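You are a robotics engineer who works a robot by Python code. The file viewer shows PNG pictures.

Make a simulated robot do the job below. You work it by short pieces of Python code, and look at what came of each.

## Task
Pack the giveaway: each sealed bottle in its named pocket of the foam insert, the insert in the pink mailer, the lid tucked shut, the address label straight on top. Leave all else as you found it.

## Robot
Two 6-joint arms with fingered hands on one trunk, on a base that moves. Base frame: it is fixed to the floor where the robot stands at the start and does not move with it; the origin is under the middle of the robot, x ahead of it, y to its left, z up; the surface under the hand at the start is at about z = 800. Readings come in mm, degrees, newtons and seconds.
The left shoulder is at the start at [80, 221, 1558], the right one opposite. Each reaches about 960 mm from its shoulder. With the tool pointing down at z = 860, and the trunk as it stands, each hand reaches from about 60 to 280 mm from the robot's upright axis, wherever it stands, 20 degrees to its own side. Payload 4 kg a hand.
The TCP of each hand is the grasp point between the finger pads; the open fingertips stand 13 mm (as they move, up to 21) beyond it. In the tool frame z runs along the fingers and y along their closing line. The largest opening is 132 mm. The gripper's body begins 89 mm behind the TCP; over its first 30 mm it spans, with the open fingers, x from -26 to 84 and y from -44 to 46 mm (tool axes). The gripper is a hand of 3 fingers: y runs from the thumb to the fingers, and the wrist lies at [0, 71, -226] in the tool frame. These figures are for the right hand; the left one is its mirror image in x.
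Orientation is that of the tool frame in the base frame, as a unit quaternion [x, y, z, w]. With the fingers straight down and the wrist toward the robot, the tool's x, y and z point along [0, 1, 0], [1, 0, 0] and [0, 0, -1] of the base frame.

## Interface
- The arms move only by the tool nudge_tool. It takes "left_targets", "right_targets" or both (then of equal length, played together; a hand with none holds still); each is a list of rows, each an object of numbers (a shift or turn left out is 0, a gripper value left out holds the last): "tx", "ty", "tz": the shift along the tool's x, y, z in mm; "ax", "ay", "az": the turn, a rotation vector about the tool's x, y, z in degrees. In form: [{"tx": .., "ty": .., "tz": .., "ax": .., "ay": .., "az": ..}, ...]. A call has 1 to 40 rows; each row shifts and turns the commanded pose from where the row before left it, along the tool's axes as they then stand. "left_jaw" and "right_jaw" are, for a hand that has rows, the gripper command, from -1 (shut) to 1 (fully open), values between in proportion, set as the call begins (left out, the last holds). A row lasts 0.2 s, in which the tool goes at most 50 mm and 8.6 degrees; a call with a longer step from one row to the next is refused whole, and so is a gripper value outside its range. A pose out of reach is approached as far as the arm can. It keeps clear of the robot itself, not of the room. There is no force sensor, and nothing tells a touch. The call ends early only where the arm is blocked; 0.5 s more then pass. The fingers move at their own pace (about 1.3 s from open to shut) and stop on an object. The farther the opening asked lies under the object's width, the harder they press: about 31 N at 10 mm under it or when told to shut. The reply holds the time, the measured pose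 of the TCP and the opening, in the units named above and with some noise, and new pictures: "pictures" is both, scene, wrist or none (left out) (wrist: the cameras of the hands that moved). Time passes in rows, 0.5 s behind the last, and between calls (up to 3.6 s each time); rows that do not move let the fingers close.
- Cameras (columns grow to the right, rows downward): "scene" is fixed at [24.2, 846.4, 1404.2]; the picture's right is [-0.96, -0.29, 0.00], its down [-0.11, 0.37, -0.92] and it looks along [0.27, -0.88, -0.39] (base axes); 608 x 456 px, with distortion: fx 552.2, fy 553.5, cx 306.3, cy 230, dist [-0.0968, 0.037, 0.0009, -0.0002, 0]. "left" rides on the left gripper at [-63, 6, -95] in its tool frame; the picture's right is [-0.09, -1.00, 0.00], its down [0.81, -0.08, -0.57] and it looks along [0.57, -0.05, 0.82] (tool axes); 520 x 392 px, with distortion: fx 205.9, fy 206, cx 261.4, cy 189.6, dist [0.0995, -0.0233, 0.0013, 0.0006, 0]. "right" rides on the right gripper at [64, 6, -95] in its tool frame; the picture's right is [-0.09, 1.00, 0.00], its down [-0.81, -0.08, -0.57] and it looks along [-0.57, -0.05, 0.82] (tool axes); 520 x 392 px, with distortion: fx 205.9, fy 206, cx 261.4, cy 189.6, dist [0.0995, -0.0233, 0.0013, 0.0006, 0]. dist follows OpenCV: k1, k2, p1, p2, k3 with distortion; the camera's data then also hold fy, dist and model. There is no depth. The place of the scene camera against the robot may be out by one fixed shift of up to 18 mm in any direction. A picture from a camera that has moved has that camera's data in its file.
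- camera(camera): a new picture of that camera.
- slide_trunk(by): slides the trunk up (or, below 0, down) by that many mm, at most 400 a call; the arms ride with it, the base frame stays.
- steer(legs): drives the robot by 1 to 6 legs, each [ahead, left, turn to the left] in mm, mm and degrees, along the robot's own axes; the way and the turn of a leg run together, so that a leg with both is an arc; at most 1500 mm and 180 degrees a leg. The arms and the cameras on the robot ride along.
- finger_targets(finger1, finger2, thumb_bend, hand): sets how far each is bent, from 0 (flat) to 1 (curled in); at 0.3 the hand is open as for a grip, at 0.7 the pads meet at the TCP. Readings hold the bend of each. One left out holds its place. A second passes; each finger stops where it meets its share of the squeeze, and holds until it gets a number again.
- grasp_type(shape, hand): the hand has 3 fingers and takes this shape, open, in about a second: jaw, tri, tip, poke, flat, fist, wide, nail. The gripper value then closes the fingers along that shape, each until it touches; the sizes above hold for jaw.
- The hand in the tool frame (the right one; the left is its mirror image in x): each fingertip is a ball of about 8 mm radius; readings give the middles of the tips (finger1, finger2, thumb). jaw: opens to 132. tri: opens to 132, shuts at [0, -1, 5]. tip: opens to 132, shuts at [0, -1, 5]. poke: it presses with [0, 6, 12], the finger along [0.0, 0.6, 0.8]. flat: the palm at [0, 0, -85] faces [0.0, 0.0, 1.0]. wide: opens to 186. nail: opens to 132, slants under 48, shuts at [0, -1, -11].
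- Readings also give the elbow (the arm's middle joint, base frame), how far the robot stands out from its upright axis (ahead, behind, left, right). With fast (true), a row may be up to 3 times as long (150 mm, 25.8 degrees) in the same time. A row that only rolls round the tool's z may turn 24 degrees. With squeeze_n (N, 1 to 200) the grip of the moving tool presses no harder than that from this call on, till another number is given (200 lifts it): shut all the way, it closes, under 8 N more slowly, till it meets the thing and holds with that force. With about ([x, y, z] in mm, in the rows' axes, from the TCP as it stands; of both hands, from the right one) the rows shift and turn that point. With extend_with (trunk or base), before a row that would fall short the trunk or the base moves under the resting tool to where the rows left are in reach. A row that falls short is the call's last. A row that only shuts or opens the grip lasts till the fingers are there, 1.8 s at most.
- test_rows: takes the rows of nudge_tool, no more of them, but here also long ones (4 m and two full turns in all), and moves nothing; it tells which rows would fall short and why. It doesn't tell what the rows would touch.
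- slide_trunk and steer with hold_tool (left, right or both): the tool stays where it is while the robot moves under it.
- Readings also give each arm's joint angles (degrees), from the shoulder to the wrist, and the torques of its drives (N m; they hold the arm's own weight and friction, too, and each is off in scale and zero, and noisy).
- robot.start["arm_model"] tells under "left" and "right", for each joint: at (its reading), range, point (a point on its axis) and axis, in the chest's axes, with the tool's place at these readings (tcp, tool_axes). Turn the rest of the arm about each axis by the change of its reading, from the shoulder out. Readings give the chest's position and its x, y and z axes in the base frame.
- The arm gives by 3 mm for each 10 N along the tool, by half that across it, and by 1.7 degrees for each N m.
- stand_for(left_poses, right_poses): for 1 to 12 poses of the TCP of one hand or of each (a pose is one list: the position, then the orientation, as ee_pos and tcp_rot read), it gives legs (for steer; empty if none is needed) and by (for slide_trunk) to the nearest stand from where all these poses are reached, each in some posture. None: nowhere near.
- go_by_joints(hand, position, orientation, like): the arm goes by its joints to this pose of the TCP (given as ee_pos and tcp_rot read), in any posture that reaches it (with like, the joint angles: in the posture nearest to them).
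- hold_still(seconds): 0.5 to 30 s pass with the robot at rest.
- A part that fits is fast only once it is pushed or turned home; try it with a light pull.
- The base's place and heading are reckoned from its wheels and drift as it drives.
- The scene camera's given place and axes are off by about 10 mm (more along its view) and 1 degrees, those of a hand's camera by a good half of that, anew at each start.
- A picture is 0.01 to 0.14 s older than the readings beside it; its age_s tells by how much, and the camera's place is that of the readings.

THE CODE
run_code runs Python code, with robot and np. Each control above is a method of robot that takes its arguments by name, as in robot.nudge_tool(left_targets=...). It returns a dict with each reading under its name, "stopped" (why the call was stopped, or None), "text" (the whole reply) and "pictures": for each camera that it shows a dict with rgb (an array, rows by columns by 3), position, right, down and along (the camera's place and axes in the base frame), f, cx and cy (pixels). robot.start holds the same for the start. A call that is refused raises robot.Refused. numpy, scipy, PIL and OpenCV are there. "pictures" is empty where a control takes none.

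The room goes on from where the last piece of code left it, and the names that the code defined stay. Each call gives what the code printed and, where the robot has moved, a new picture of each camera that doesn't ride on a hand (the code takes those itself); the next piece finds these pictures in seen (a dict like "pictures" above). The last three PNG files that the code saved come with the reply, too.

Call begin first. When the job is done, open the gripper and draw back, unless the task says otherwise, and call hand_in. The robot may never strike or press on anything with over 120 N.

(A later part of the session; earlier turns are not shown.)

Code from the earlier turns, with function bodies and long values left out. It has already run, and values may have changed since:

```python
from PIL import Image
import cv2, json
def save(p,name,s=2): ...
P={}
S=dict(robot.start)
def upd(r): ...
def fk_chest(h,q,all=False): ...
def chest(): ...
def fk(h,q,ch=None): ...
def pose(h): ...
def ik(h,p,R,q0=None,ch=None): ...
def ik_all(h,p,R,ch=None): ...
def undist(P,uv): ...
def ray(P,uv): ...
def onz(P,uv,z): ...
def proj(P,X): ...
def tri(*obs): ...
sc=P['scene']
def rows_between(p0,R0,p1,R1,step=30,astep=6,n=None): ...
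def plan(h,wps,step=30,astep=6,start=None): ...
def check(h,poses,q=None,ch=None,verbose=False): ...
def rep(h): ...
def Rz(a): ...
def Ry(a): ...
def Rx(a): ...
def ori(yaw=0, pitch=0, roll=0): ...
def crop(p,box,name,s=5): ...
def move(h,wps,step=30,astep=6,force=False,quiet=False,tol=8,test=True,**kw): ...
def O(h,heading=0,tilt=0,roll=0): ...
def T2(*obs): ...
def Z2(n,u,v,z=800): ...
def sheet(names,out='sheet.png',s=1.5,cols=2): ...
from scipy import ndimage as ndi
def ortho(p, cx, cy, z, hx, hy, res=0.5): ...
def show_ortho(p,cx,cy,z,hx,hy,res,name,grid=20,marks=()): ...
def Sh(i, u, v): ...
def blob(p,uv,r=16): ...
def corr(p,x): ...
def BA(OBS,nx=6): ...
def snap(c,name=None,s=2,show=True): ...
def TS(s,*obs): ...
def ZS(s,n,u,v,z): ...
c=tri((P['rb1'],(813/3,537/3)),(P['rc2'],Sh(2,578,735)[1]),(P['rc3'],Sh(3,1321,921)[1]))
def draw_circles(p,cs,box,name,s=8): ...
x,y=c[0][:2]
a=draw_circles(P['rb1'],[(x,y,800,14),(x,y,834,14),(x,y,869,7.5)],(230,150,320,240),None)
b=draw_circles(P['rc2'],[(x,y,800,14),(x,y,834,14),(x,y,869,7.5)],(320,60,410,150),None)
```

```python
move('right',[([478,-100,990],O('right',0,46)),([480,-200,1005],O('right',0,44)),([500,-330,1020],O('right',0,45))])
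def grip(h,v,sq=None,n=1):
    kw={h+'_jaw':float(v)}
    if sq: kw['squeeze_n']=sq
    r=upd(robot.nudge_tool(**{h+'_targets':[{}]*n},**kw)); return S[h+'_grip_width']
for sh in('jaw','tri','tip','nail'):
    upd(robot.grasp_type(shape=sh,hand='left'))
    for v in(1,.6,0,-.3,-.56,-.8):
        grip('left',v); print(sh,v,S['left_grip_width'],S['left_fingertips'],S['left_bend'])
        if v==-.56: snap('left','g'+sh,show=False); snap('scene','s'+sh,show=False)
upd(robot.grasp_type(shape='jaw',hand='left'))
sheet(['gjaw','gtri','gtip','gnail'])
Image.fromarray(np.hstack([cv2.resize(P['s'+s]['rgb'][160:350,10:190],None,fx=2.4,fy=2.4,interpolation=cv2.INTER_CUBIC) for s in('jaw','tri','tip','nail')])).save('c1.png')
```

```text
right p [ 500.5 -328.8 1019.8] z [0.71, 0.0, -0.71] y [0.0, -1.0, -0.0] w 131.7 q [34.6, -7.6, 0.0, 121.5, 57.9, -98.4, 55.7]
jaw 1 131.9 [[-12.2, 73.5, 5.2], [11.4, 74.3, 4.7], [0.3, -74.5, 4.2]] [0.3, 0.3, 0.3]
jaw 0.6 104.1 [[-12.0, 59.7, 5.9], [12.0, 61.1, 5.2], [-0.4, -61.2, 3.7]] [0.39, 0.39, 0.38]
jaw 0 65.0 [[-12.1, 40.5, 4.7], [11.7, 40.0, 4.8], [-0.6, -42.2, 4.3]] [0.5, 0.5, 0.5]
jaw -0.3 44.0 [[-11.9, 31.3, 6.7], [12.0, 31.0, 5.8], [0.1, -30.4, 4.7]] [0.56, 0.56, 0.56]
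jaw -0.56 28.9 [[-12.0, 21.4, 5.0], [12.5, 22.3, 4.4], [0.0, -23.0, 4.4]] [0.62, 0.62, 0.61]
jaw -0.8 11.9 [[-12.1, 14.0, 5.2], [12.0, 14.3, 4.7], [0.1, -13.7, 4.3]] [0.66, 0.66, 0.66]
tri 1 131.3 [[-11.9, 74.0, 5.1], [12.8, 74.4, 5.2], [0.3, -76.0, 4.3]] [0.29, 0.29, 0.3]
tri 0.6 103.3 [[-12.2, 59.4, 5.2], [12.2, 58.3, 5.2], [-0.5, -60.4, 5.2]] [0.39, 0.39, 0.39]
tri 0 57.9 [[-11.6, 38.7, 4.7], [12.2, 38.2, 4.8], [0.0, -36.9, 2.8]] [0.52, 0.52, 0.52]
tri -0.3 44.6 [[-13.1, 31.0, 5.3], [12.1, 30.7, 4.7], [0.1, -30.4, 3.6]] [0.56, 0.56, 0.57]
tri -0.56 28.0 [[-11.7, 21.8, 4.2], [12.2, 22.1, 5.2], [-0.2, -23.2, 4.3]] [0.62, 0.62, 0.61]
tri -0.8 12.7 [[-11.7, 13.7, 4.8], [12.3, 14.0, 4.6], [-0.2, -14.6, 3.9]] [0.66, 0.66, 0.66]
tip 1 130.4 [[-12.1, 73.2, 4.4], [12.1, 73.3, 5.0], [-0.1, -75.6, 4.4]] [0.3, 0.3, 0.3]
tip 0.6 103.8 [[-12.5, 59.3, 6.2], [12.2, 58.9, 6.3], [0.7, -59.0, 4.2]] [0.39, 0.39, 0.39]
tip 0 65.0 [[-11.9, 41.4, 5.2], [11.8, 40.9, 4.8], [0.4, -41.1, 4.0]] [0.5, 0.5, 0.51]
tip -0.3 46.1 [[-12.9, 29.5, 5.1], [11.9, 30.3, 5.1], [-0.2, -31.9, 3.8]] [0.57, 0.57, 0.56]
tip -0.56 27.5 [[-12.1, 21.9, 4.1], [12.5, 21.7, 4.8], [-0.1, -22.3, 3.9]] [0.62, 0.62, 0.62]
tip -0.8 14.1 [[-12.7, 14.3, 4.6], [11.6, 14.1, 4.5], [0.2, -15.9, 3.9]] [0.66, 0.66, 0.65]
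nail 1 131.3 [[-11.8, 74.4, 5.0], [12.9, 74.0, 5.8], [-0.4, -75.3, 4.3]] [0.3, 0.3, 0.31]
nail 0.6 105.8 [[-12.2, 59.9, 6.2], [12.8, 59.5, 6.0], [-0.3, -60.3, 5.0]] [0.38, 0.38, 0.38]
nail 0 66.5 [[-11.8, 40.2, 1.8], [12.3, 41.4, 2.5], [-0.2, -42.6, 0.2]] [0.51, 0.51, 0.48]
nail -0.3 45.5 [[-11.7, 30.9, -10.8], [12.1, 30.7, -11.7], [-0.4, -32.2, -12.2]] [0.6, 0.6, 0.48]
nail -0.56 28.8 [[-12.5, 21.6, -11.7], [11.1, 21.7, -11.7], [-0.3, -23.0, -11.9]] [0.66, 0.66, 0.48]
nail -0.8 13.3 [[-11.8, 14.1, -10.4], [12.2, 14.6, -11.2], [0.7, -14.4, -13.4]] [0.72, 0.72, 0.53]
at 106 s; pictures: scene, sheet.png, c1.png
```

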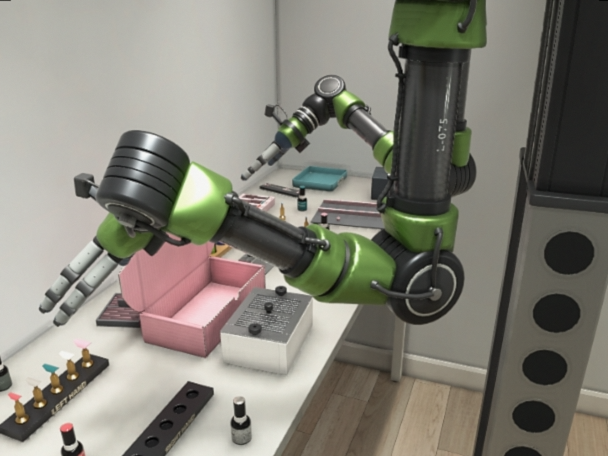

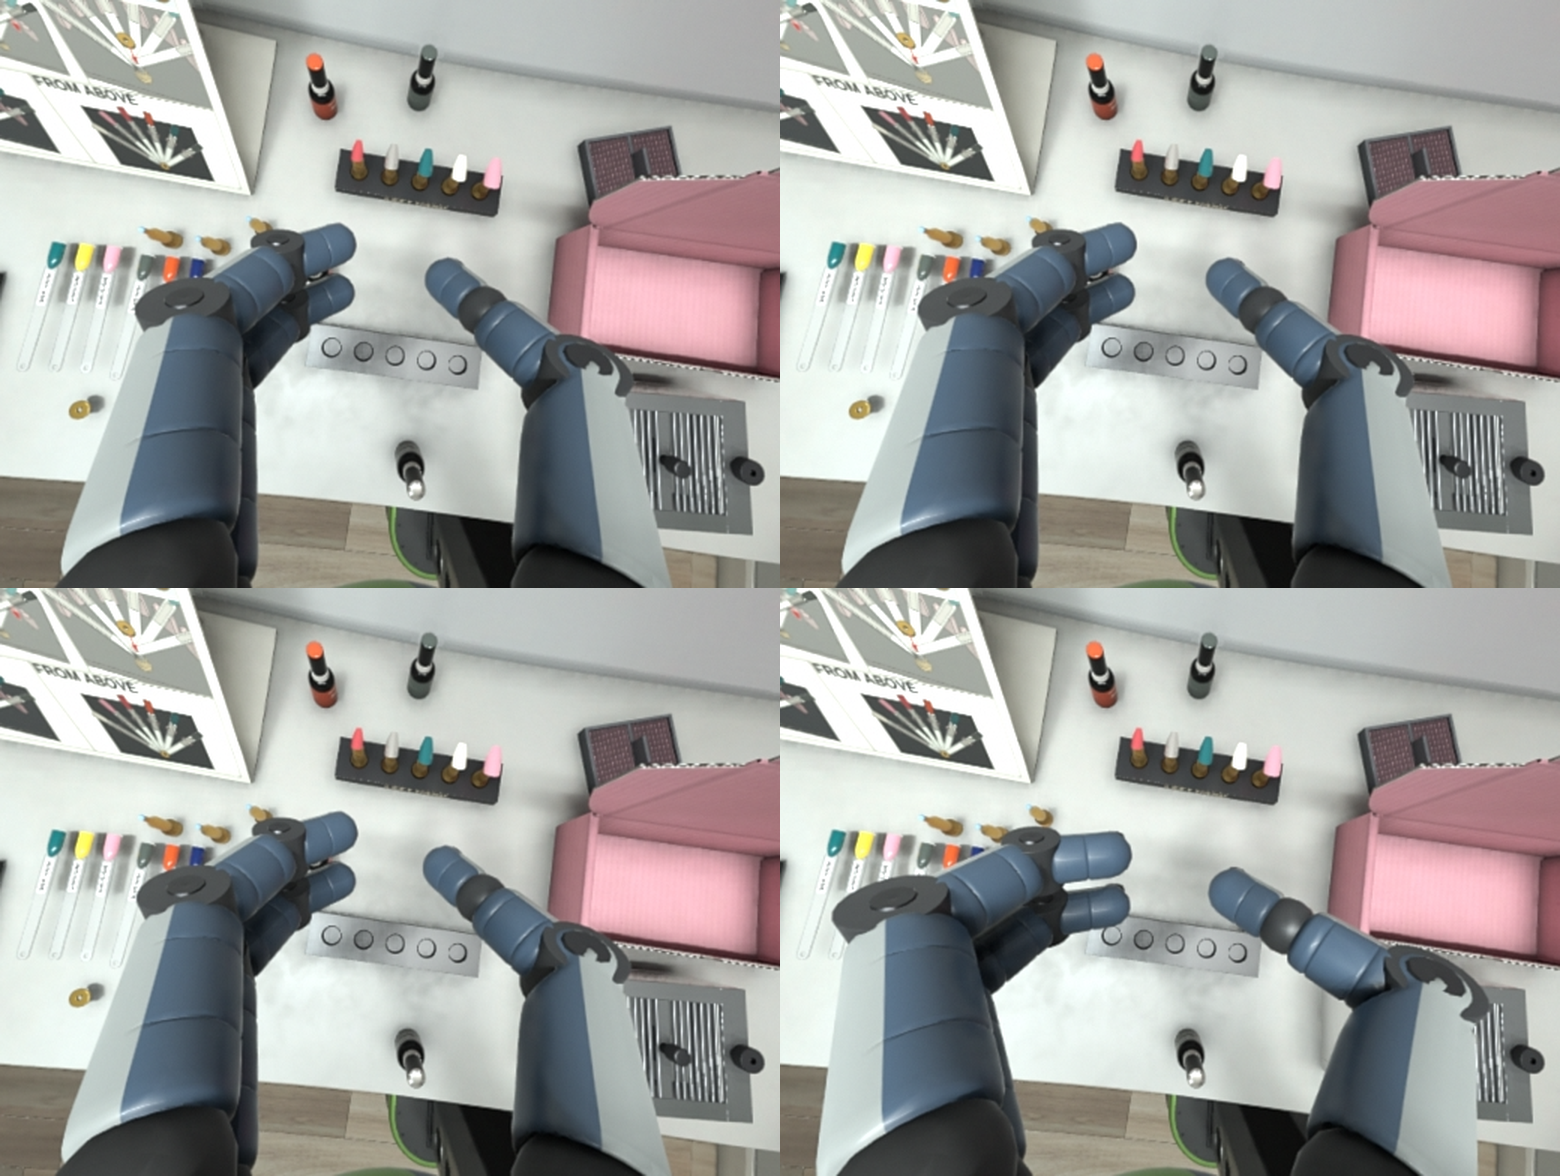

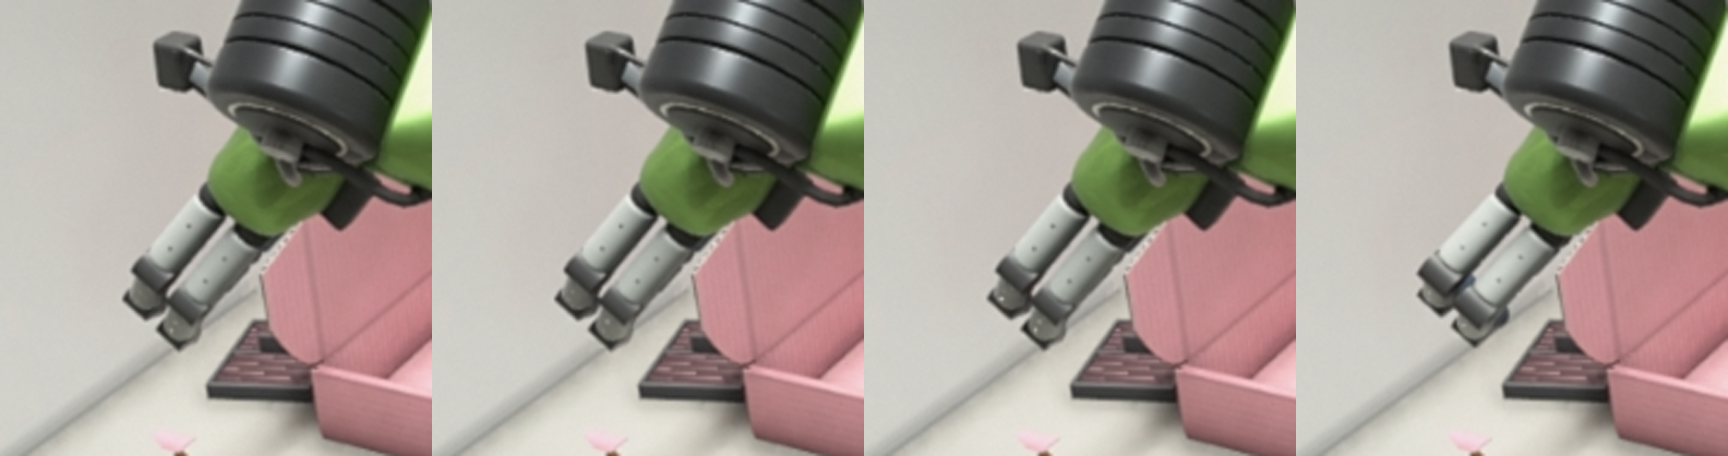

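```python
def CH(x,y,z,yaw=0): return (np.array([x+3,y,z],float),Rz(yaw))
def nat(h,p,R,ch,j7=None):
    best=None
    for q0 in([20,10,0,90,40,-80,60],[0,10,0,90,-30,-80,-60],[0,10,0,90,0,-60,140]):
        q,e=ik(h,np.array(p,float),R,q0,ch)
        if best is None or e<best[1]: best=(q,e)
        if e<.5: break
    return best
T=dict(p1=([605,-490,838],O('right',0,-6)),p5=([605,-630,838],O('right',0,-6)),p2=([635,-525,838],O('right',180,-6)),p6=([635,-665,838],O('right',180,-6)),ins=([615,-580,820],O('right',-90,0)),teal=([486,-629,821],O('right',-10,76)),pink=([373,-440,821],O('right',-20,76)))
for bx,by,z in[(0,-300,1450),(0,-380,1400),(-60,-380,1380),(0,-450,1450),(60,-380,1480),(-150,-250,1350)]:
    print('base',bx,by,z)
    for k,(p,R) in T.items():
        q,e=nat('right',p,R,CH(bx,by,z)); print('   ',k,q.round(0),round(e))
```

```text
base 0 -300 1450
    p1 [  4.  29.   0.  53.  39. -92.  86.] 0
    p5 [ 18.  36.   0.  41.  36. -96.  72.] 0
    p2 [ -7.  26.   0.  58. 140.  86. 103.] 0
    p6 [  8.  26.   0.  58. 140.  76.  91.] 0
    ins [  7.  14.   0.  73.   6. -48. 170.] 0
    teal [ 38. -14.   0.  74.  91. -67. -19.] 0
    pink [-54. -29.   0.  84.  59.  39.  54.] 0
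base 0 -380 1400
    p1 [ -4.  28.   0.  64.  40. -94.  98.] 0
    p5 [  10.   29.    0.   62.   39. -102.   87.] 0
    p2 [-15.  28.   0.  64. 140.  97. 104.] 0
    p6 [ -1.  24.   0.  70. 140.  89.  92.] 0
    ins [  -4.   13.    0.   83.   -6.  -56. -172.] 16
    teal [ 19. -23.   0.  91.  95. -49. -11.] 0
    pink [-69. -24.   0.  92.  84.  48.  30.] 0
base -60 -380 1380
    p1 [ -4.  40.   0.  46.  40. -90.  94.] 0
    p5 [  9.  42.   0.  42.  39. -97.  83.] 0
    p2 [-14.  40.   0.  46. 140.  92. 106.] 0
    p6 [ -1.  36.   0.  54. 140.  86.  94.] 0
    ins [  -4.   23.    0.   72.   -6.  -55. -172.] 18
    teal [ 14. -16.   0.  90.  92. -44.  -4.] 0
    pink [-54. -22.   0.  94.  81.  33.  26.] 0
base 0 -450 1450
    p1 [-11.  32.   0.  50.  41. -81.  97.] 0
    p5 [  3.  29.   0.  53.  40. -91.  87.] 0
    p2 [-22.  35.   0.  43. 141.  91. 118.] 0
    p6 [ -8.  26.   0.  58. 140.  86. 104.] 0
    ins [ -11.   15.    0.   72.   -9.  -48. -165.] 0
    teal [ -3. -20.   0.  79. 122. -33. -34.] 0
    pink [-75. -11.   0.  72.  82.  54.  38.] 0
base 60 -380 1480
    p1 [ -5.  19.   0.  65.  40. -87.  93.] 0
    p5 [ 12.  20.   0.  62.  38. -96.  80.] 0
    p2 [-17.  19.   0.  64. 140.  91. 111.] 0
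    p6 [ -1.  15.   0.  70. 140.  82.  98.] 0
    ins [  -4.    5.    0.   81.   -6.  -46. -172.] 10
    teal [ 27. -23.   0.  74. 102. -58. -30.] 0
    pink [-89. -18.   0.  71.  85.  66.  45.] 0
base -150 -250 1350
    p1 [  7.  62.   0.  12.  39. -83.  77.] 34
    p5 [ 18.  62.   0.  12.  36. -88.  68.] 57
    p2 [ -1.  61.   0.  12. 138.  72. 107.] 17
    p6 [ 10.  61.   0.  12. 137.  64.  98.] 26
    ins [ 10.  44.   0.  42.   9. -47. 166.] 0
    teal [ 30.   2.   0.  77.  84. -60.   3.] 0
    pink [-10. -22.   0.  99. 101. -11.  -4.] 0
at 106 s; pictures: none, as the robot has not moved
```

```python
move('left',[([470,360,1120],O('left',0,55))])
def base(): return np.array(S['robot x, y, heading'],float)
def drive(x,y,hd=0,**kw):
    b=base(); d=Rz(-b[2])@np.array([x-b[0],y-b[1],0])
    r=upd(robot.steer(legs=[[float(d[0]),float(d[1]),float(hd-b[2])]],**kw)); print('base',base(),r['stopped'],S['chest position']); return r
def trunk(z,**kw):
    r=upd(robot.slide_trunk(by=float(z-S['chest position'][2]),**kw)); print('chest',S['chest position'],r['stopped']); return r
drive(-30,-280); rep('right'); rep('left')
move('right',[([590,-545,950],O('right',0,40))]); robot.hold_still(seconds=.5); snap('right','r6',2)
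show_ortho(P['r6'],600,-542,823,130,160,.4,'o.png');
```

```text
left p [ 468.4  361.9 1121.7] z [0.82, -0.0, -0.57] y [0.0, 1.0, -0.0] w 131.7 q [46.3, -6.2, 0.0, 133.0, 69.8, -106.8, 57.6]
base [ -32.1 -278.4   -0.3] None [-29.0, -280.1, 1452.4]
right p [ 468.7 -611.4 1020.1] z [0.71, -0.0, -0.71] y [-0.0, -1.0, -0.0] w 131.7 q [34.5, -7.6, 0.0, 121.5, 57.9, -98.3, 55.8]
left p [ 440.    77.5 1122.5] z [0.82, -0.01, -0.57] y [0.01, 1.0, -0.0] w 131.7 q [46.4, -6.4, 0.0, 133.2, 69.8, -106.8, 57.5]
right p [ 590.4 -542.8  951.5] z [0.64, -0.0, -0.77] y [0.0, -1.0, 0.0] w 131.7 q [15.4, 4.7, 0.0, 98.7, 49.5, -81.1, 61.1]
at 113 s; pictures: scene, r6.png, o.png
```

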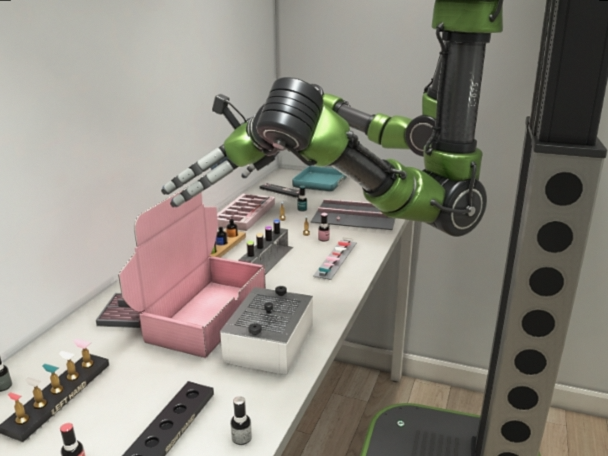

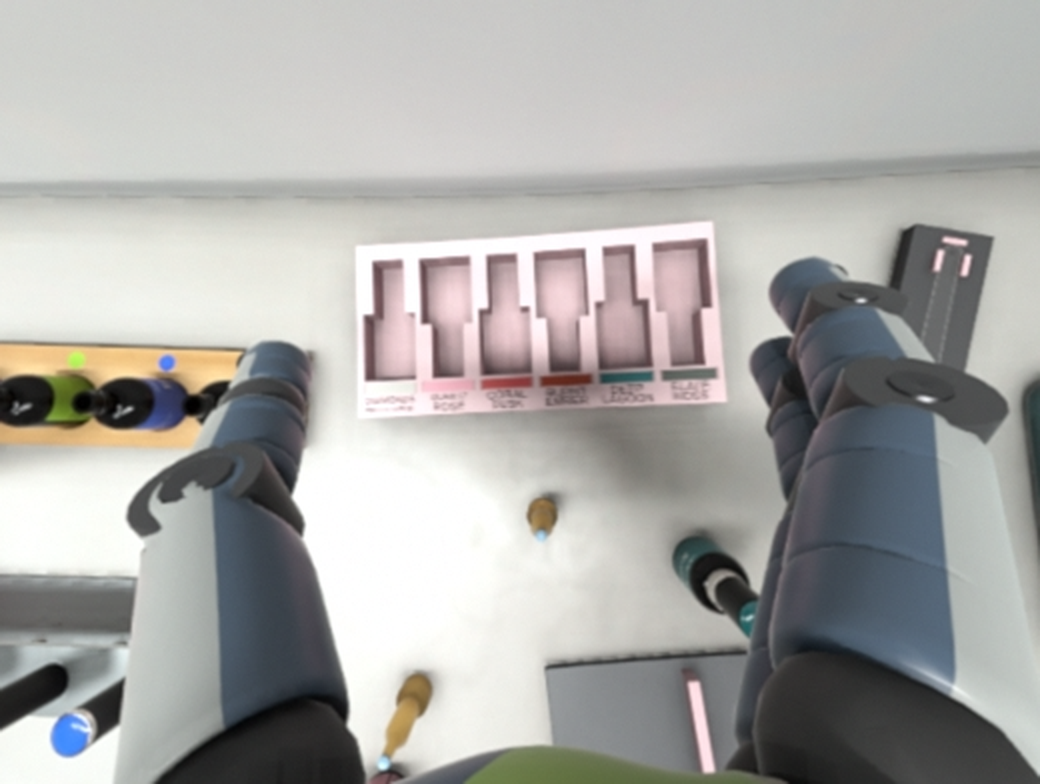

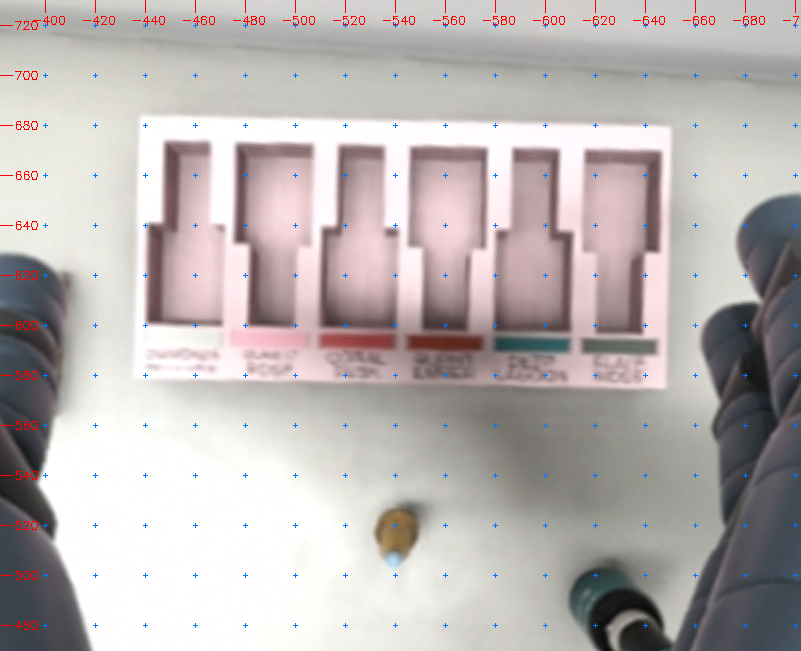

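```python
# insert model: u along pocket axis (toward wall), v along length (left +), origin at the middle of the top face
ZI=823.
PV=[87.5-35*i for i in range(6)]
def ins_edges(full=True):
    E=[]
    def seg(a,b,kind): E.append((np.array(a,float),np.array(b,float),kind))
    for s in(1,-1):
        seg((53*s,-104),(53*s,104),'o'); seg((-51,106*s),(51,106*s),'o')
    for i,v in enumerate(PV):
        if i>=2:
            seg((-34.3,v-13),(-34.3,v+13),'s'); seg((-40.2,v-13),(-40.2,v+13),'s')
        if full:
            a,b=(-31.2,42.3) if i%2==0 else (42.3,-31.2); d=np.sign(b-a); m=a+d*40.5
            seg((a,v-13),(a,v+13),'p'); seg((b,v-7),(b,v+7),'p')
            for s in(1,-1):
                seg((a+2*d,v+s*15.5),(m-2*d,v+s*15.5),'p'); seg((m+2*d,v+s*9.25),(b-2*d,v+s*9.25),'p')
    return E
def ins_w(I,u,v,z=None):
    c,s=np.cos(np.radians(I[2])),np.sin(np.radians(I[2]))
    u=np.asarray(u,float);v=np.asarray(v,float)
    return np.stack([I[0]+c*u-s*v,I[1]+s*u+c*v,np.full(u.shape,ZI if z is None else z)],-1)
def ins_overlay(p,I,name=None,res=.25,z=None,hx=70,hy=122):
    z=ZI if z is None else z
    im,xs,ys=ortho(p,I[0],I[1],z,hx,hy,res); im=np.ascontiguousarray(im)
    for a,b,k in ins_edges():
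        A=ins_w(I,*a);B=ins_w(I,*b)
        f=lambda X:(int(round((ys[0]-X[1])/res*8)),int(round((xs[0]-X[0])/res*8)))
        cv2.line(im,f(A),f(B),(0,160,255),1,cv2.LINE_AA,3)
    if name: Image.fromarray(im).save(name)
    return im
def ins_fit(p,I,z=None,full=True,rng=(6,3,2)):
    z=ZI if z is None else z; I=np.array(I,float); res=.4
    im,xs,ys=ortho(p,I[0],I[1],z,90,140,res); g=cv2.GaussianBlur(im.astype(np.float32),(0,0),1.2)
    gx=cv2.Sobel(g,cv2.CV_32F,0,1); gy=cv2.Sobel(g,cv2.CV_32F,1,0)
    pts=[];nr=[]
    for a,b,k in ins_edges(full):
        n=max(2,int(np.linalg.norm(b-a)/2.5)); d=(b-a)/np.linalg.norm(b-a)
        for t in np.linspace(0,1,n): pts.append(a+(b-a)*t); nr.append(abs(d[1])>.5)
    pts=np.array(pts);nr=np.array(nr)
    GX=np.sqrt(np.linalg.norm(gx,axis=2)); GY=np.sqrt(np.linalg.norm(gy,axis=2))
    def score(J):
        W=ins_w(J,pts[:,0],pts[:,1]); rc=[(xs[0]-W[:,0])/res,(ys[0]-W[:,1])/res]
        return np.where(nr,ndi.map_coordinates(GX,rc,order=1),ndi.map_coordinates(GY,rc,order=1)).mean()
    best=I
    for span,st,aspan,ast in((rng[0],1,rng[1],.75),(1,.25,.6,.15)):
        c=[best+[a,b,t] for a in np.arange(-span,span+.01,st) for b in np.arange(-span,span+.01,st) for t in np.arange(-aspan,aspan+.01,ast)]
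        best=c[int(np.argmax([score(J) for J in c]))]
    return best
INS=ins_fit(P['r6'],[629,-544,-1]); print(np.round(INS,2).tolist())
for n in('rc0','rc2','rc4','rc1'): print(np.round(ins_fit(P[n],[634,-541,-1]),2).tolist())
ins_overlay(P['r6'],INS,'o.png')
T=dict(p5=([592,-642,838],O('right',0,-6)),p2=([622,-537,838],O('right',180,-6)),ins=([629,-544,815],O('right',-91,0)),ins2=([604,-589,815],O('right',-91,0)),teal=([482,-632,821],O('right',-10,76)),pink=([370,-443,821],O('right',-20,76)))
for bx,by,z in[(-30,-200,1400),(-30,-240,1400),(-30,-280,1400),(-200,-150,1400)]:
    print('base',bx,by,z)
    for k,(p,R) in T.items():
        q,e=nat('right',p,R,CH(bx,by,z)); print('   ',k,q.round(0),round(e))
```

```text
[629.75, -543.0, -1.15]
[633.75, -540.25, -0.85]
[634.0, -540.5, -1.0]
[633.5, -540.25, -1.0]
[633.25, -539.75, -1.0]
base -30 -200 1400
    p5 [ 27.  56.   0.  12.  32. -93.  59.] 2
    p2 [  5.  28.   0.  64. 140.  84.  89.] 0
    ins [ 14.  23.   0.  68.  10. -52. 164.] 0
    ins2 [ 19.  21.   0.  71.  14. -55. 158.] 0
    teal [ 50.  -5.   0.  75.  83. -78.  -8.] 0
    pink [  9. -36.   0.  97. 117. -33. -28.] 0
base -30 -240 1400
    p5 [  24.   45.    0.   34.   34. -101.   68.] 0
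    p2 [  1.  27.   0.  65. 140.  87.  92.] 0
    ins [  9.  22.   0.  70.   7. -53. 170.] 0
    ins2 [ 15.  19.   0.  74.  11. -55. 163.] 0
    teal [ 45.  -9.   0.  80.  84. -73.  -8.] 0
    pink [-16. -36.   0.  97. 164. -19. -66.] 0
base -30 -280 1400
    p5 [  21.   40.    0.   43.   36. -102.   74.] 0
    p2 [ -3.  28.   0.  64. 140.  89.  95.] 0
    ins [  6.  21.   0.  71.   6. -52. 172.] 10
    ins2 [ 10.  17.   0.  76.   7. -55. 169.] 0
    teal [ 39. -13.   0.  83.  86. -67.  -8.] 0
    pink [-36. -33.   0.  96.  43.  22.  61.] 0
base -200 -150 1400
    p5 [ 25.  60.   0.  12.  33. -82.  59.] 128
    p2 [  8.  58.   0.  12. 135.  59. 104.] 68
    ins [ 14.  56.   0.  12.  19. -25. 153.] 60
    ins2 [ 18.  56.   0.  12.  24. -27. 145.] 51
    teal [ 38.  27.   0.  32.  91. -66. -20.] 0
    pink [ 14. -12.   0.  82. 100. -35. -10.] 0
at 113 s; pictures: o.png
```

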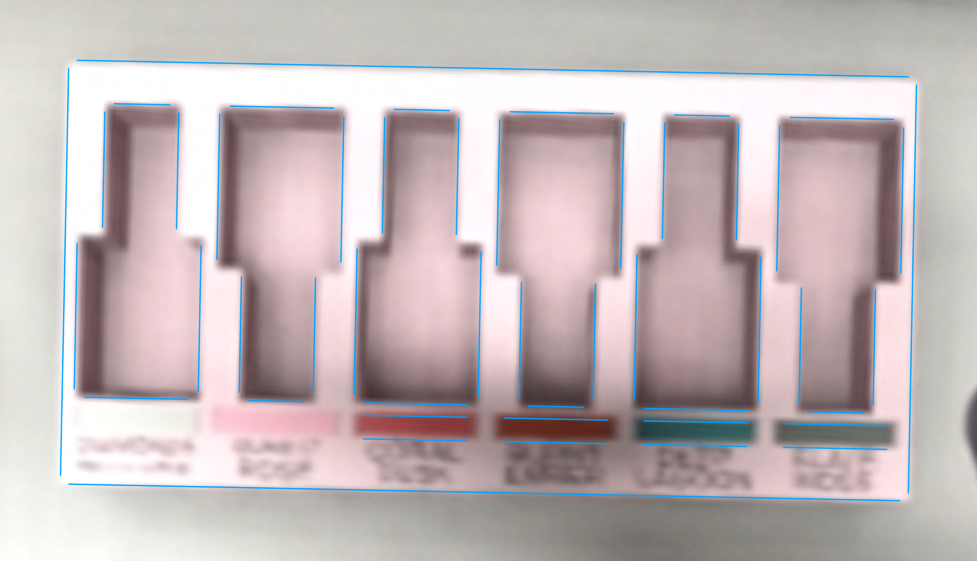

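```python
move('right',[([580,-545,1000],O('right',0,40))])
drive(-30,-225); trunk(1405)
def jw(w): return float(np.clip(w/66-1,-1,1))
def look(h='right',name='v',show=True,s=2):
    robot.hold_still(seconds=.5); return snap(h,name,s,show)
move('right',[([600,-545,930],O('right',-40,30)),([620,-543,900],O('right',-85,12))],right_jaw=jw(124))
INS=ins_fit(look(),INS); print(INS.round(2).tolist())
move('right',[([INS[0]-.5,INS[1],865],O('right',-90+INS[2],0))])
INS=ins_fit(look(),INS); print(INS.round(2).tolist())
```

```text
right p [ 580.3 -548.2  999.5] z [0.64, 0.0, -0.77] y [0.0, -1.0, -0.01] w 131.7 q [16.6, 5.1, 0.0, 106.4, 49.7, -87.3, 66.9]
base [ -31.7 -225.3   -0.6] None [-25.1, -229.1, 1453.6]
chest [-26.1, -225.8, 1404.2] None
right p [ 619.3 -540.4  899.5] z [0.02, -0.2, -0.98] y [-1.0, -0.08, -0.0] w 123.4 q [5.9, 18.6, 0.0, 87.9, -2.2, -64.9, 165.1]
[629.5, -544.0, -1.0]
right p [ 627.9 -545.1  866.2] z [-0.0, -0.01, -1.0] y [-1.0, 0.01, 0.0] w 123.4 q [10.3, 21.2, 0.0, 79.1, 6.7, -61.0, 169.0]
[628.75, -544.25, -1.0]
at 122 s; pictures: scene, v.png
```

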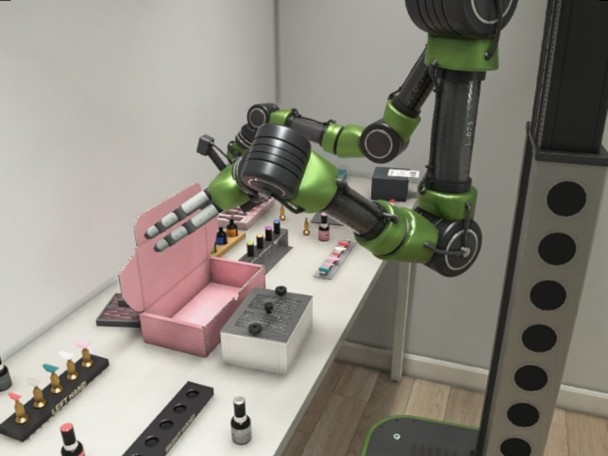

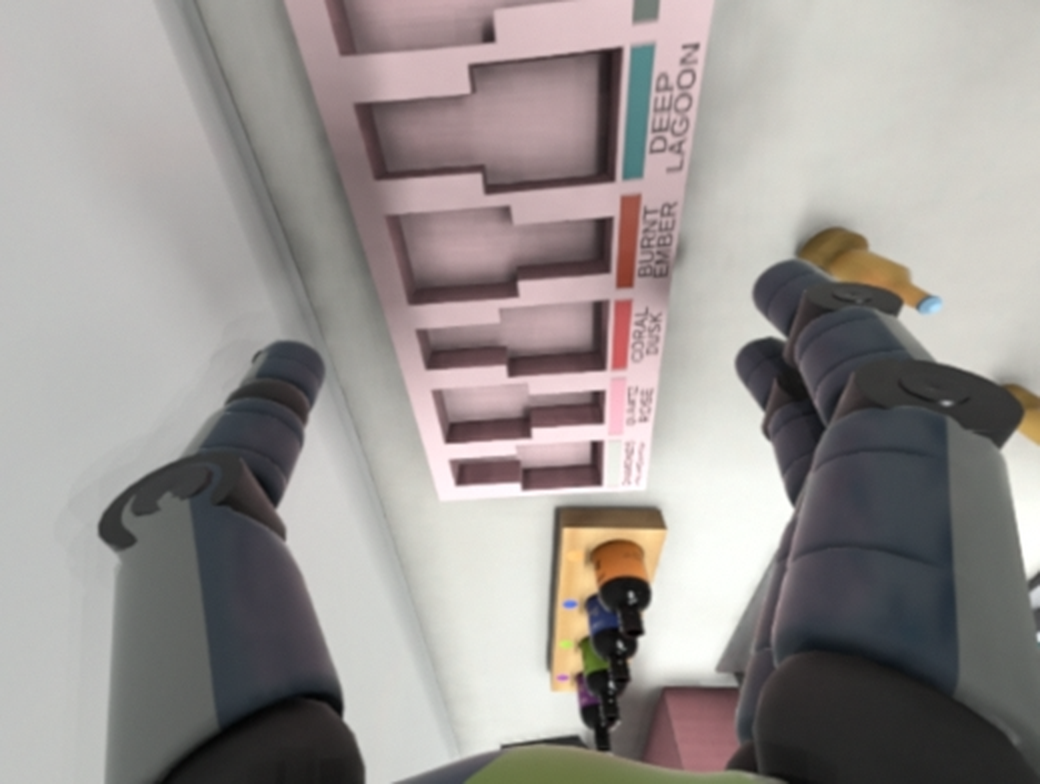

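```python
move('right',[([INS[0]-.5,INS[1],819],O('right',-90+INS[2],0))],step=12)
print(grip('right',-1,sq=12),S['right_fingertips'])
look(name='v1')
p,R=pose('right')
move('right',[(p+[0,0,14],None)],step=7); print(S['right_grip_width'])
look(name='v2');
```

```text
right p [ 629.  -543.8  818.1] z [0.0, 0.0, -1.0] y [-1.0, 0.01, -0.0] w 123.4 q [10.5, 21.2, 0.0, 71.2, 8.1, -52.9, 167.7]
101.6 [[11.3, 59.3, 4.4], [-12.5, 59.4, 5.2], [-0.2, -59.2, 3.5]]
right p [ 629.3 -544.2  831.1] z [0.0, 0.0, -1.0] y [-1.0, 0.01, -0.0] w 101.5 q [10.5, 21.2, 0.0, 73.4, 7.9, -55.1, 168.0]
101.5
at 127 s; pictures: scene, v1.png, v2.png
```

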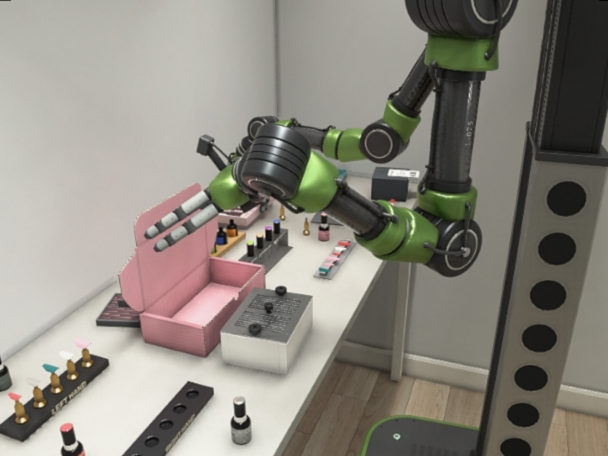

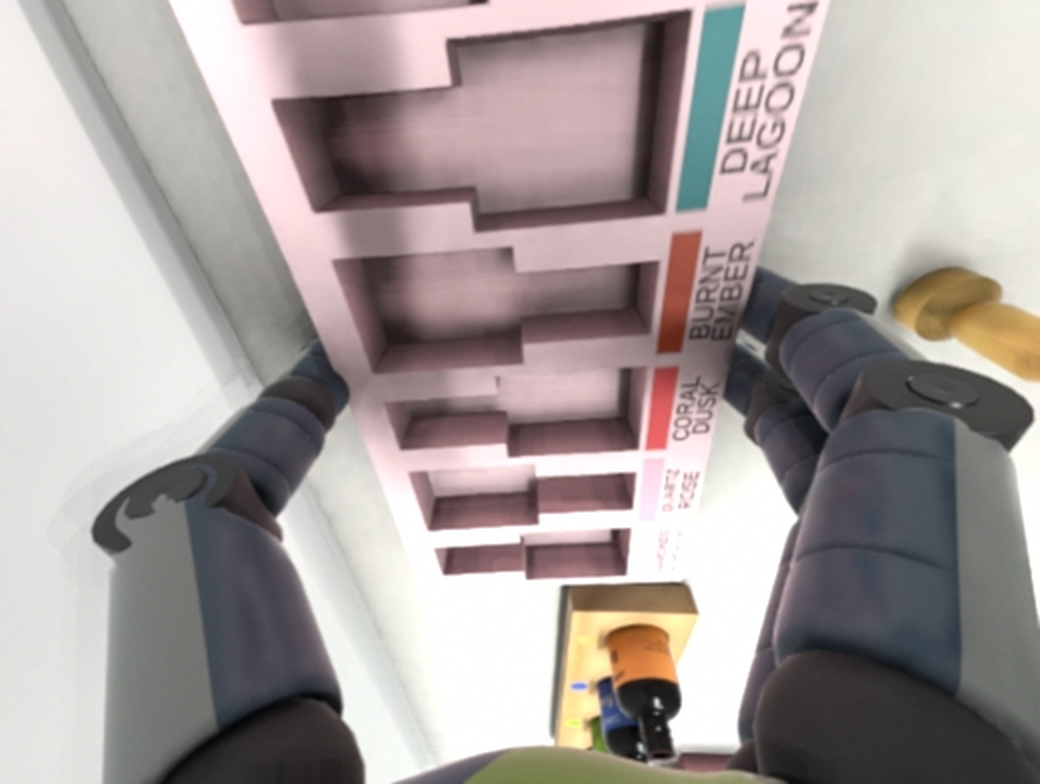

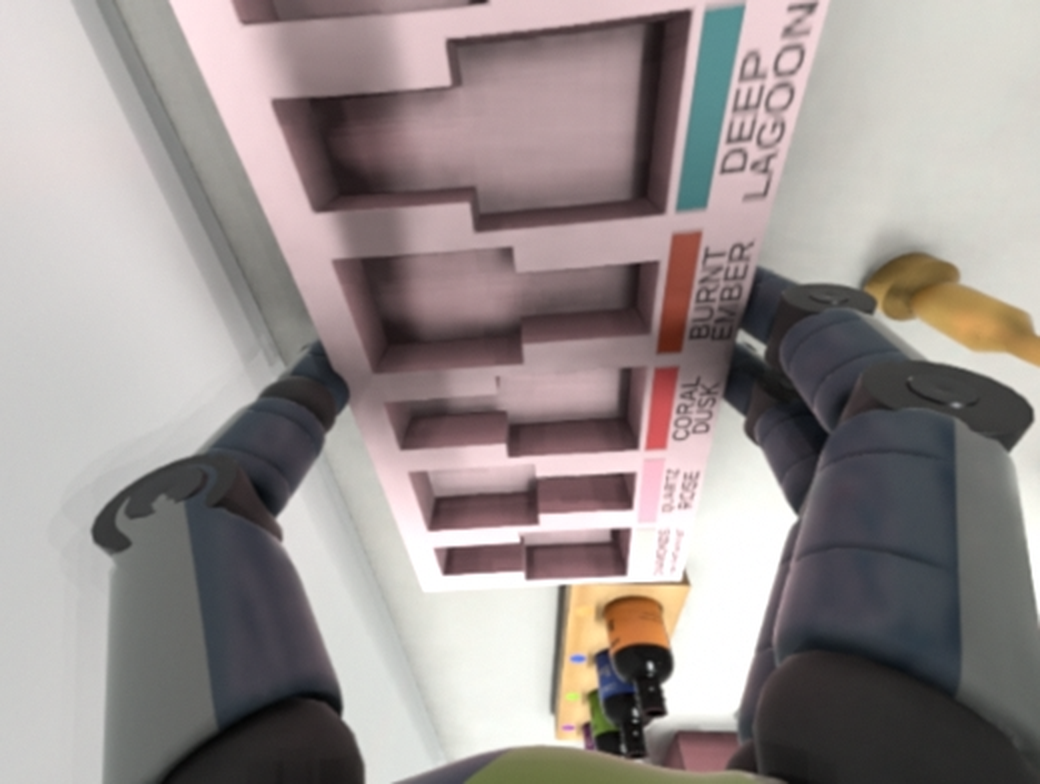

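```python
move('right',[([622,-594,831],None),([604,-594,831],None),([604,-594,818],None,5)],step=12)
grip('right',jw(122))
p,R=pose('right')
move('right',[(p+[0,0,60],None,15),([590,-594,930],O('right',-70,15)),([540,-610,930],O('right',-20,50))])
INS=ins_fit(look(name='v1'),[604,-594,-1]); print(INS.round(2).tolist())
```

```text
right p [ 604.6 -593.3  820.3] z [0.0, 0.0, -1.0] y [-1.0, 0.01, -0.0] w 101.5 q [16.7, 19.0, 0.0, 74.6, 12.7, -55.2, 160.5]
right p [ 539.4 -609.3  929.3] z [0.72, -0.26, -0.64] y [-0.35, -0.94, -0.01] w 122.4 q [29.4, -5.2, 0.0, 109.3, 51.3, -69.8, 58.5]
[604.25, -595.5, -0.85]
at 136 s; pictures: scene, v1.png
```

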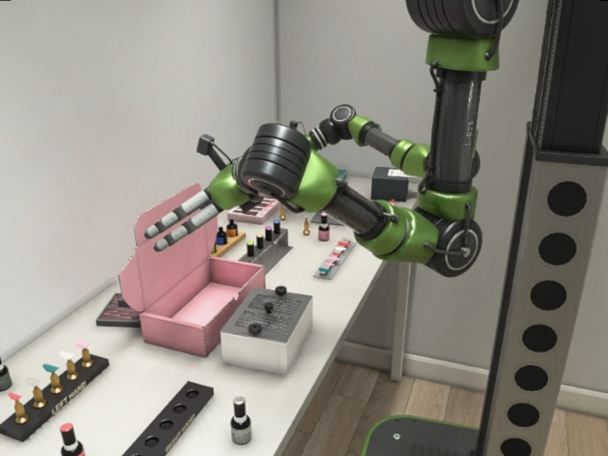

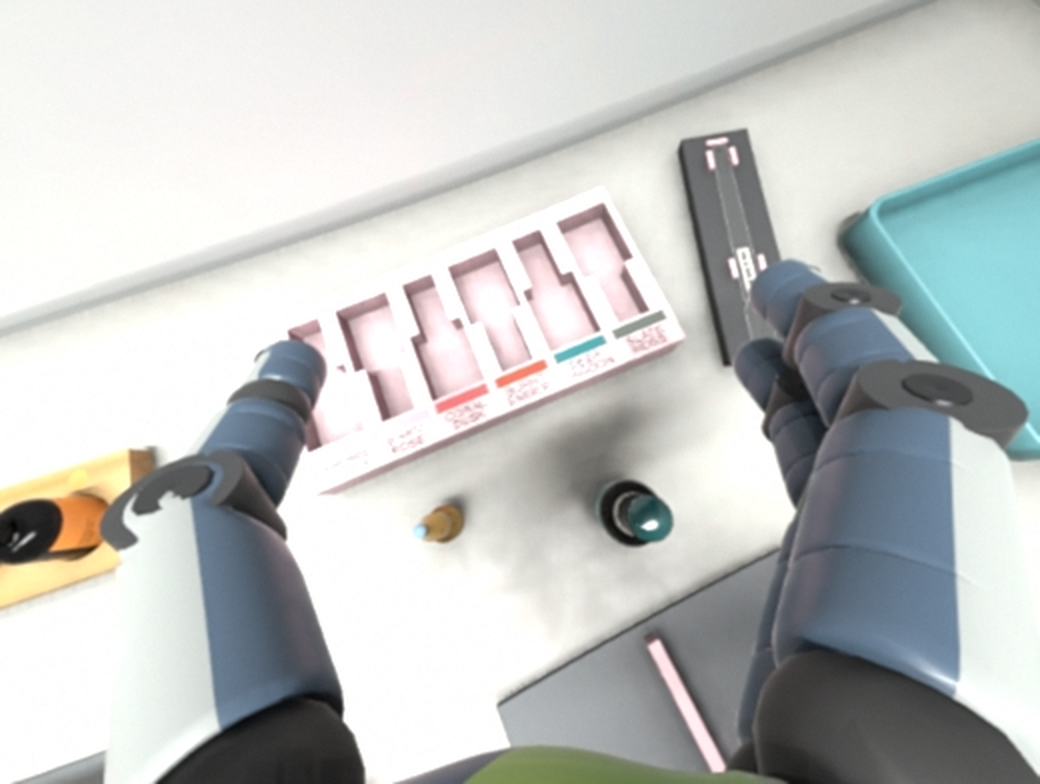

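```python
move('right',[([440,-625,890],O('right',-10,68))],right_jaw=jw(70)); look(name='v2')
print('rail1',TS(1,('rb1',835/3,824/3),('rc3',(1271-780)/1.5,(945-588)/1.5),('r4',410/2,408/2)))
print('rail2',TS(1,('rb1',1085/3,722/3),('rc2',628/1.5,(666-588)/1.5),('r4',477/2,356/2)))
print('pin',TS(1,('rc3',(1216-780)/1.5,(1011-588)/1.5),('r4',405/2,508/2),('r3',591/2,728/2)))
print('stick',TS(1,('rl1',832/3,795/3),('r4',645/2,532/2)))
```

```text
right p [ 441.3 -626.3  891.8] z [0.91, -0.16, -0.38] y [-0.17, -0.98, 0.0] w 66.0 q [51.1, -16.0, 0.0, 102.8, 73.5, -82.9, 13.4]
rail1 (array([ 429.8, -613.5,  811.3]), [1.5, 0.9, 2.3])
rail2 (array([ 435. , -688.8,  810.4]), [1.7, 1.2, 2.2])
pin (array([ 357.8, -562. ,  809.7]), [0.7, 1.1, 0.7])
stick (array([ 228.9, -722.8,  813.7]), [0.7, 0.7])
at 138 s; pictures: scene, v2.png
```

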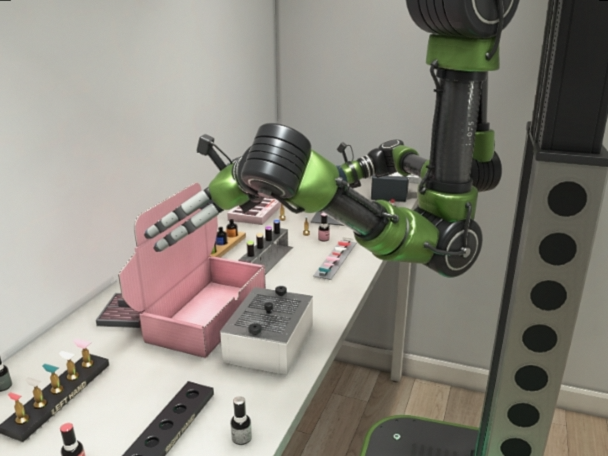

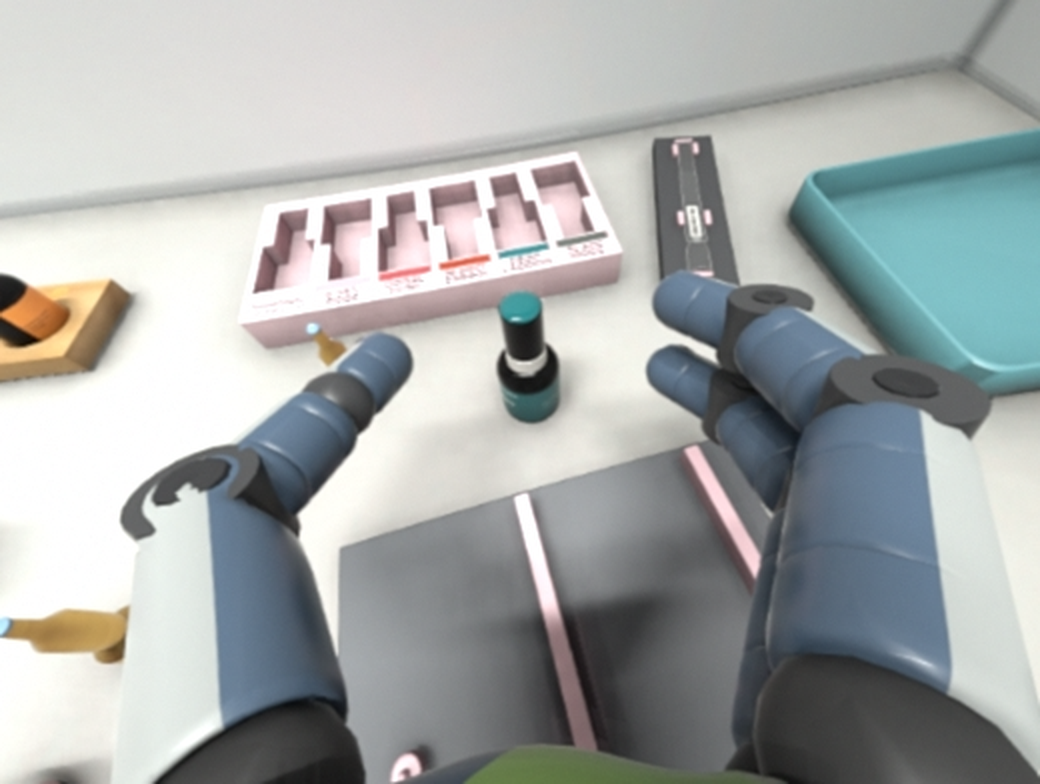

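```python
BODY=[(0,13.4),(1.2,14.3),(29,14.3),(32,13.2),(35,10)]; CAP=[(35,8.6),(42,8.6),(43,8.0),(67.5,8.0),(69.3,6.8)]
from matplotlib.path import Path as MPath
```

```text
Traceback (most recent call last):
  File "code32", line 3, in <module>
    from matplotlib.path import Path as MPath
ModuleNotFoundError: No module named 'matplotlib'
at 138 s; pictures: none, as the robot has not moved
```

```python
BODY=[(0,13.4),(1.2,14.3),(29,14.3),(32,13.2),(35,10)]; CAP=[(35,8.6),(42,8.6),(43,8.0),(67.5,8.0),(69.3,6.8)]
_a=np.linspace(0,2*np.pi,36,endpoint=False)
def bot_contour(p,B,a,sp=1.5):
    a=a/np.linalg.norm(a); e1=np.cross(a,[.3,.5,.81]); e1/=np.linalg.norm(e1); e2=np.cross(a,e1)
    ring=np.outer(np.cos(_a),e1)+np.outer(np.sin(_a),e2); H=[]
    for prof in(BODY,CAP):
        X=np.concatenate([B+a*h+r*ring for h,r in prof]); H.append(cv2.convexHull(proj(p,X).astype(np.float32))[:,0,:])
    pts=[];nr=[]
    for k in(0,1):
        h=np.r_[H[k],H[k][:1]].astype(float); s=np.r_[0,np.cumsum(np.linalg.norm(np.diff(h,axis=0),axis=1))]
        t=np.linspace(0,s[-1],70,endpoint=False); f=lambda t:np.c_[np.interp(t%s[-1],s,h[:,0]),np.interp(t%s[-1],s,h[:,1])]
        q=f(t); d=f(t+1)-f(t-1); n=np.c_[d[:,1],-d[:,0]]; n/=np.linalg.norm(n,axis=1)[:,None]+1e-9
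        n*=np.sign(((q-q.mean(0))*n).sum(1))[:,None]
        keep=np.array([cv2.pointPolygonTest(H[1-k],(float(u),float(v)),True)<-.5 for u,v in q])
        pts.append(q[keep]);nr.append(n[keep])
    return np.concatenate(pts),np.concatenate(nr)
def bot_score(p,B,a,g):
    q,n=bot_contour(p,B,a)
    smp=lambda x:np.stack([ndi.map_coordinates(g[...,c],[x[:,1],x[:,0]],order=1,mode='nearest') for c in range(3)],1)
    return np.sqrt(np.linalg.norm(smp(q+.8*n)-smp(q-.8*n),axis=1)).mean()
def bot_overlay(p,B,a,name=None,s=6,r=60):
    q,n=bot_contour(p,B,a); c=q.mean(0).astype(int); x0,y0=c[0]-r,c[1]-r
    im=np.array(Image.fromarray(p['rgb']).crop((x0,y0,x0+2*r,y0+2*r)).resize((2*r*s,2*r*s),Image.BICUBIC))
    for u,v in (q-[x0,y0]+.5)*s: cv2.circle(im,(int(u),int(v)),1,(255,0,0),-1)
    if name: Image.fromarray(im).save(name)
    return im
UP=np.array([0,0,1.]); ZD=799.5
def bot_find(ps,xy,span=8):
    gs=[cv2.GaussianBlur(p['rgb'].astype(np.float32),(0,0),.7) for p in ps]; best=np.array(xy[:2],float)
    for sp,st in((span,1.5),(1.5,.3)):
        c=[best+[a,b] for a in np.arange(-sp,sp+.01,st) for b in np.arange(-sp,sp+.01,st)]
        best=c[int(np.argmax([sum(bot_score(p,np.r_[x,ZD],UP,g) for p,g in zip(ps,gs)) for x in c]))]
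    return best
for n in('v1','v2'): print(bot_find([P[n]],[482,-632]))
b=bot_find([P['v1'],P['v2']],[482,-632])
Image.fromarray(np.hstack([bot_overlay(P[n],np.r_[b,ZD],UP) for n in('v1','v2')])).save('c1.png')
```

```text
[ 480.3 -633.4]
[ 480.9 -630.4]
at 138 s; pictures: c1.png
```

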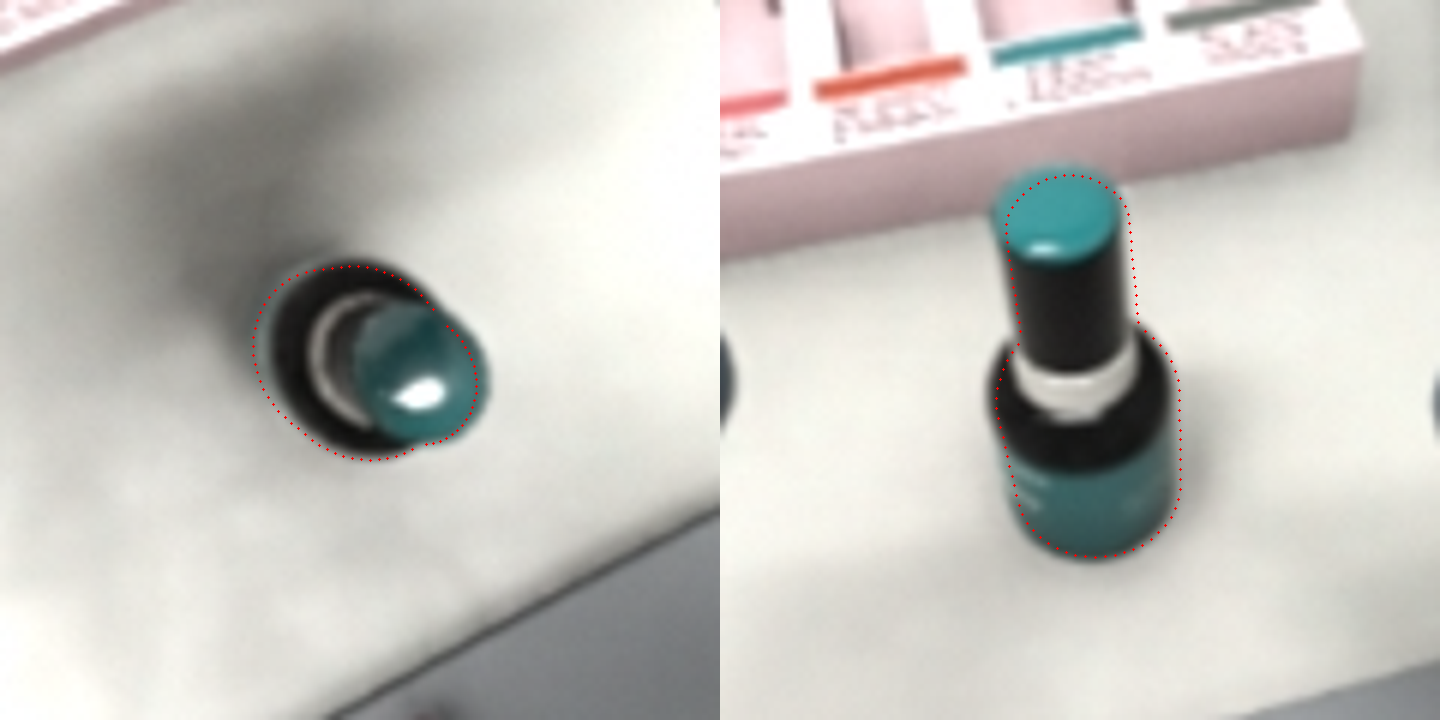

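```python
def G2T(G,R): return np.array(G,float)-4.7*R[:,2]
def hv(hd): return np.array([np.cos(np.radians(hd)),np.sin(np.radians(hd)),0])
b=bot_find([P['v2']],[482,-632]); hd=-10; R=O('right',hd,72)
G=np.r_[b,822.5]-hv(hd)*22+[0,0,10]
move('right',[(G2T(G,R),R)],step=15,right_jaw=jw(58)); v=look(name='v1')
b=bot_find([v],b,5); print(b); bot_overlay(v,np.r_[b,ZD],UP,'c1.png',5,80);
```

```text
right p [ 453.8 -627.2  831.9] z [0.94, -0.16, -0.31] y [-0.17, -0.99, 0.0] w 57.7 q [49.8, -12.2, 0.0, 86.6, 78.8, -78.3, -1.5]
[ 480.4 -630.3]
at 140 s; pictures: scene, v1.png, c1.png
```

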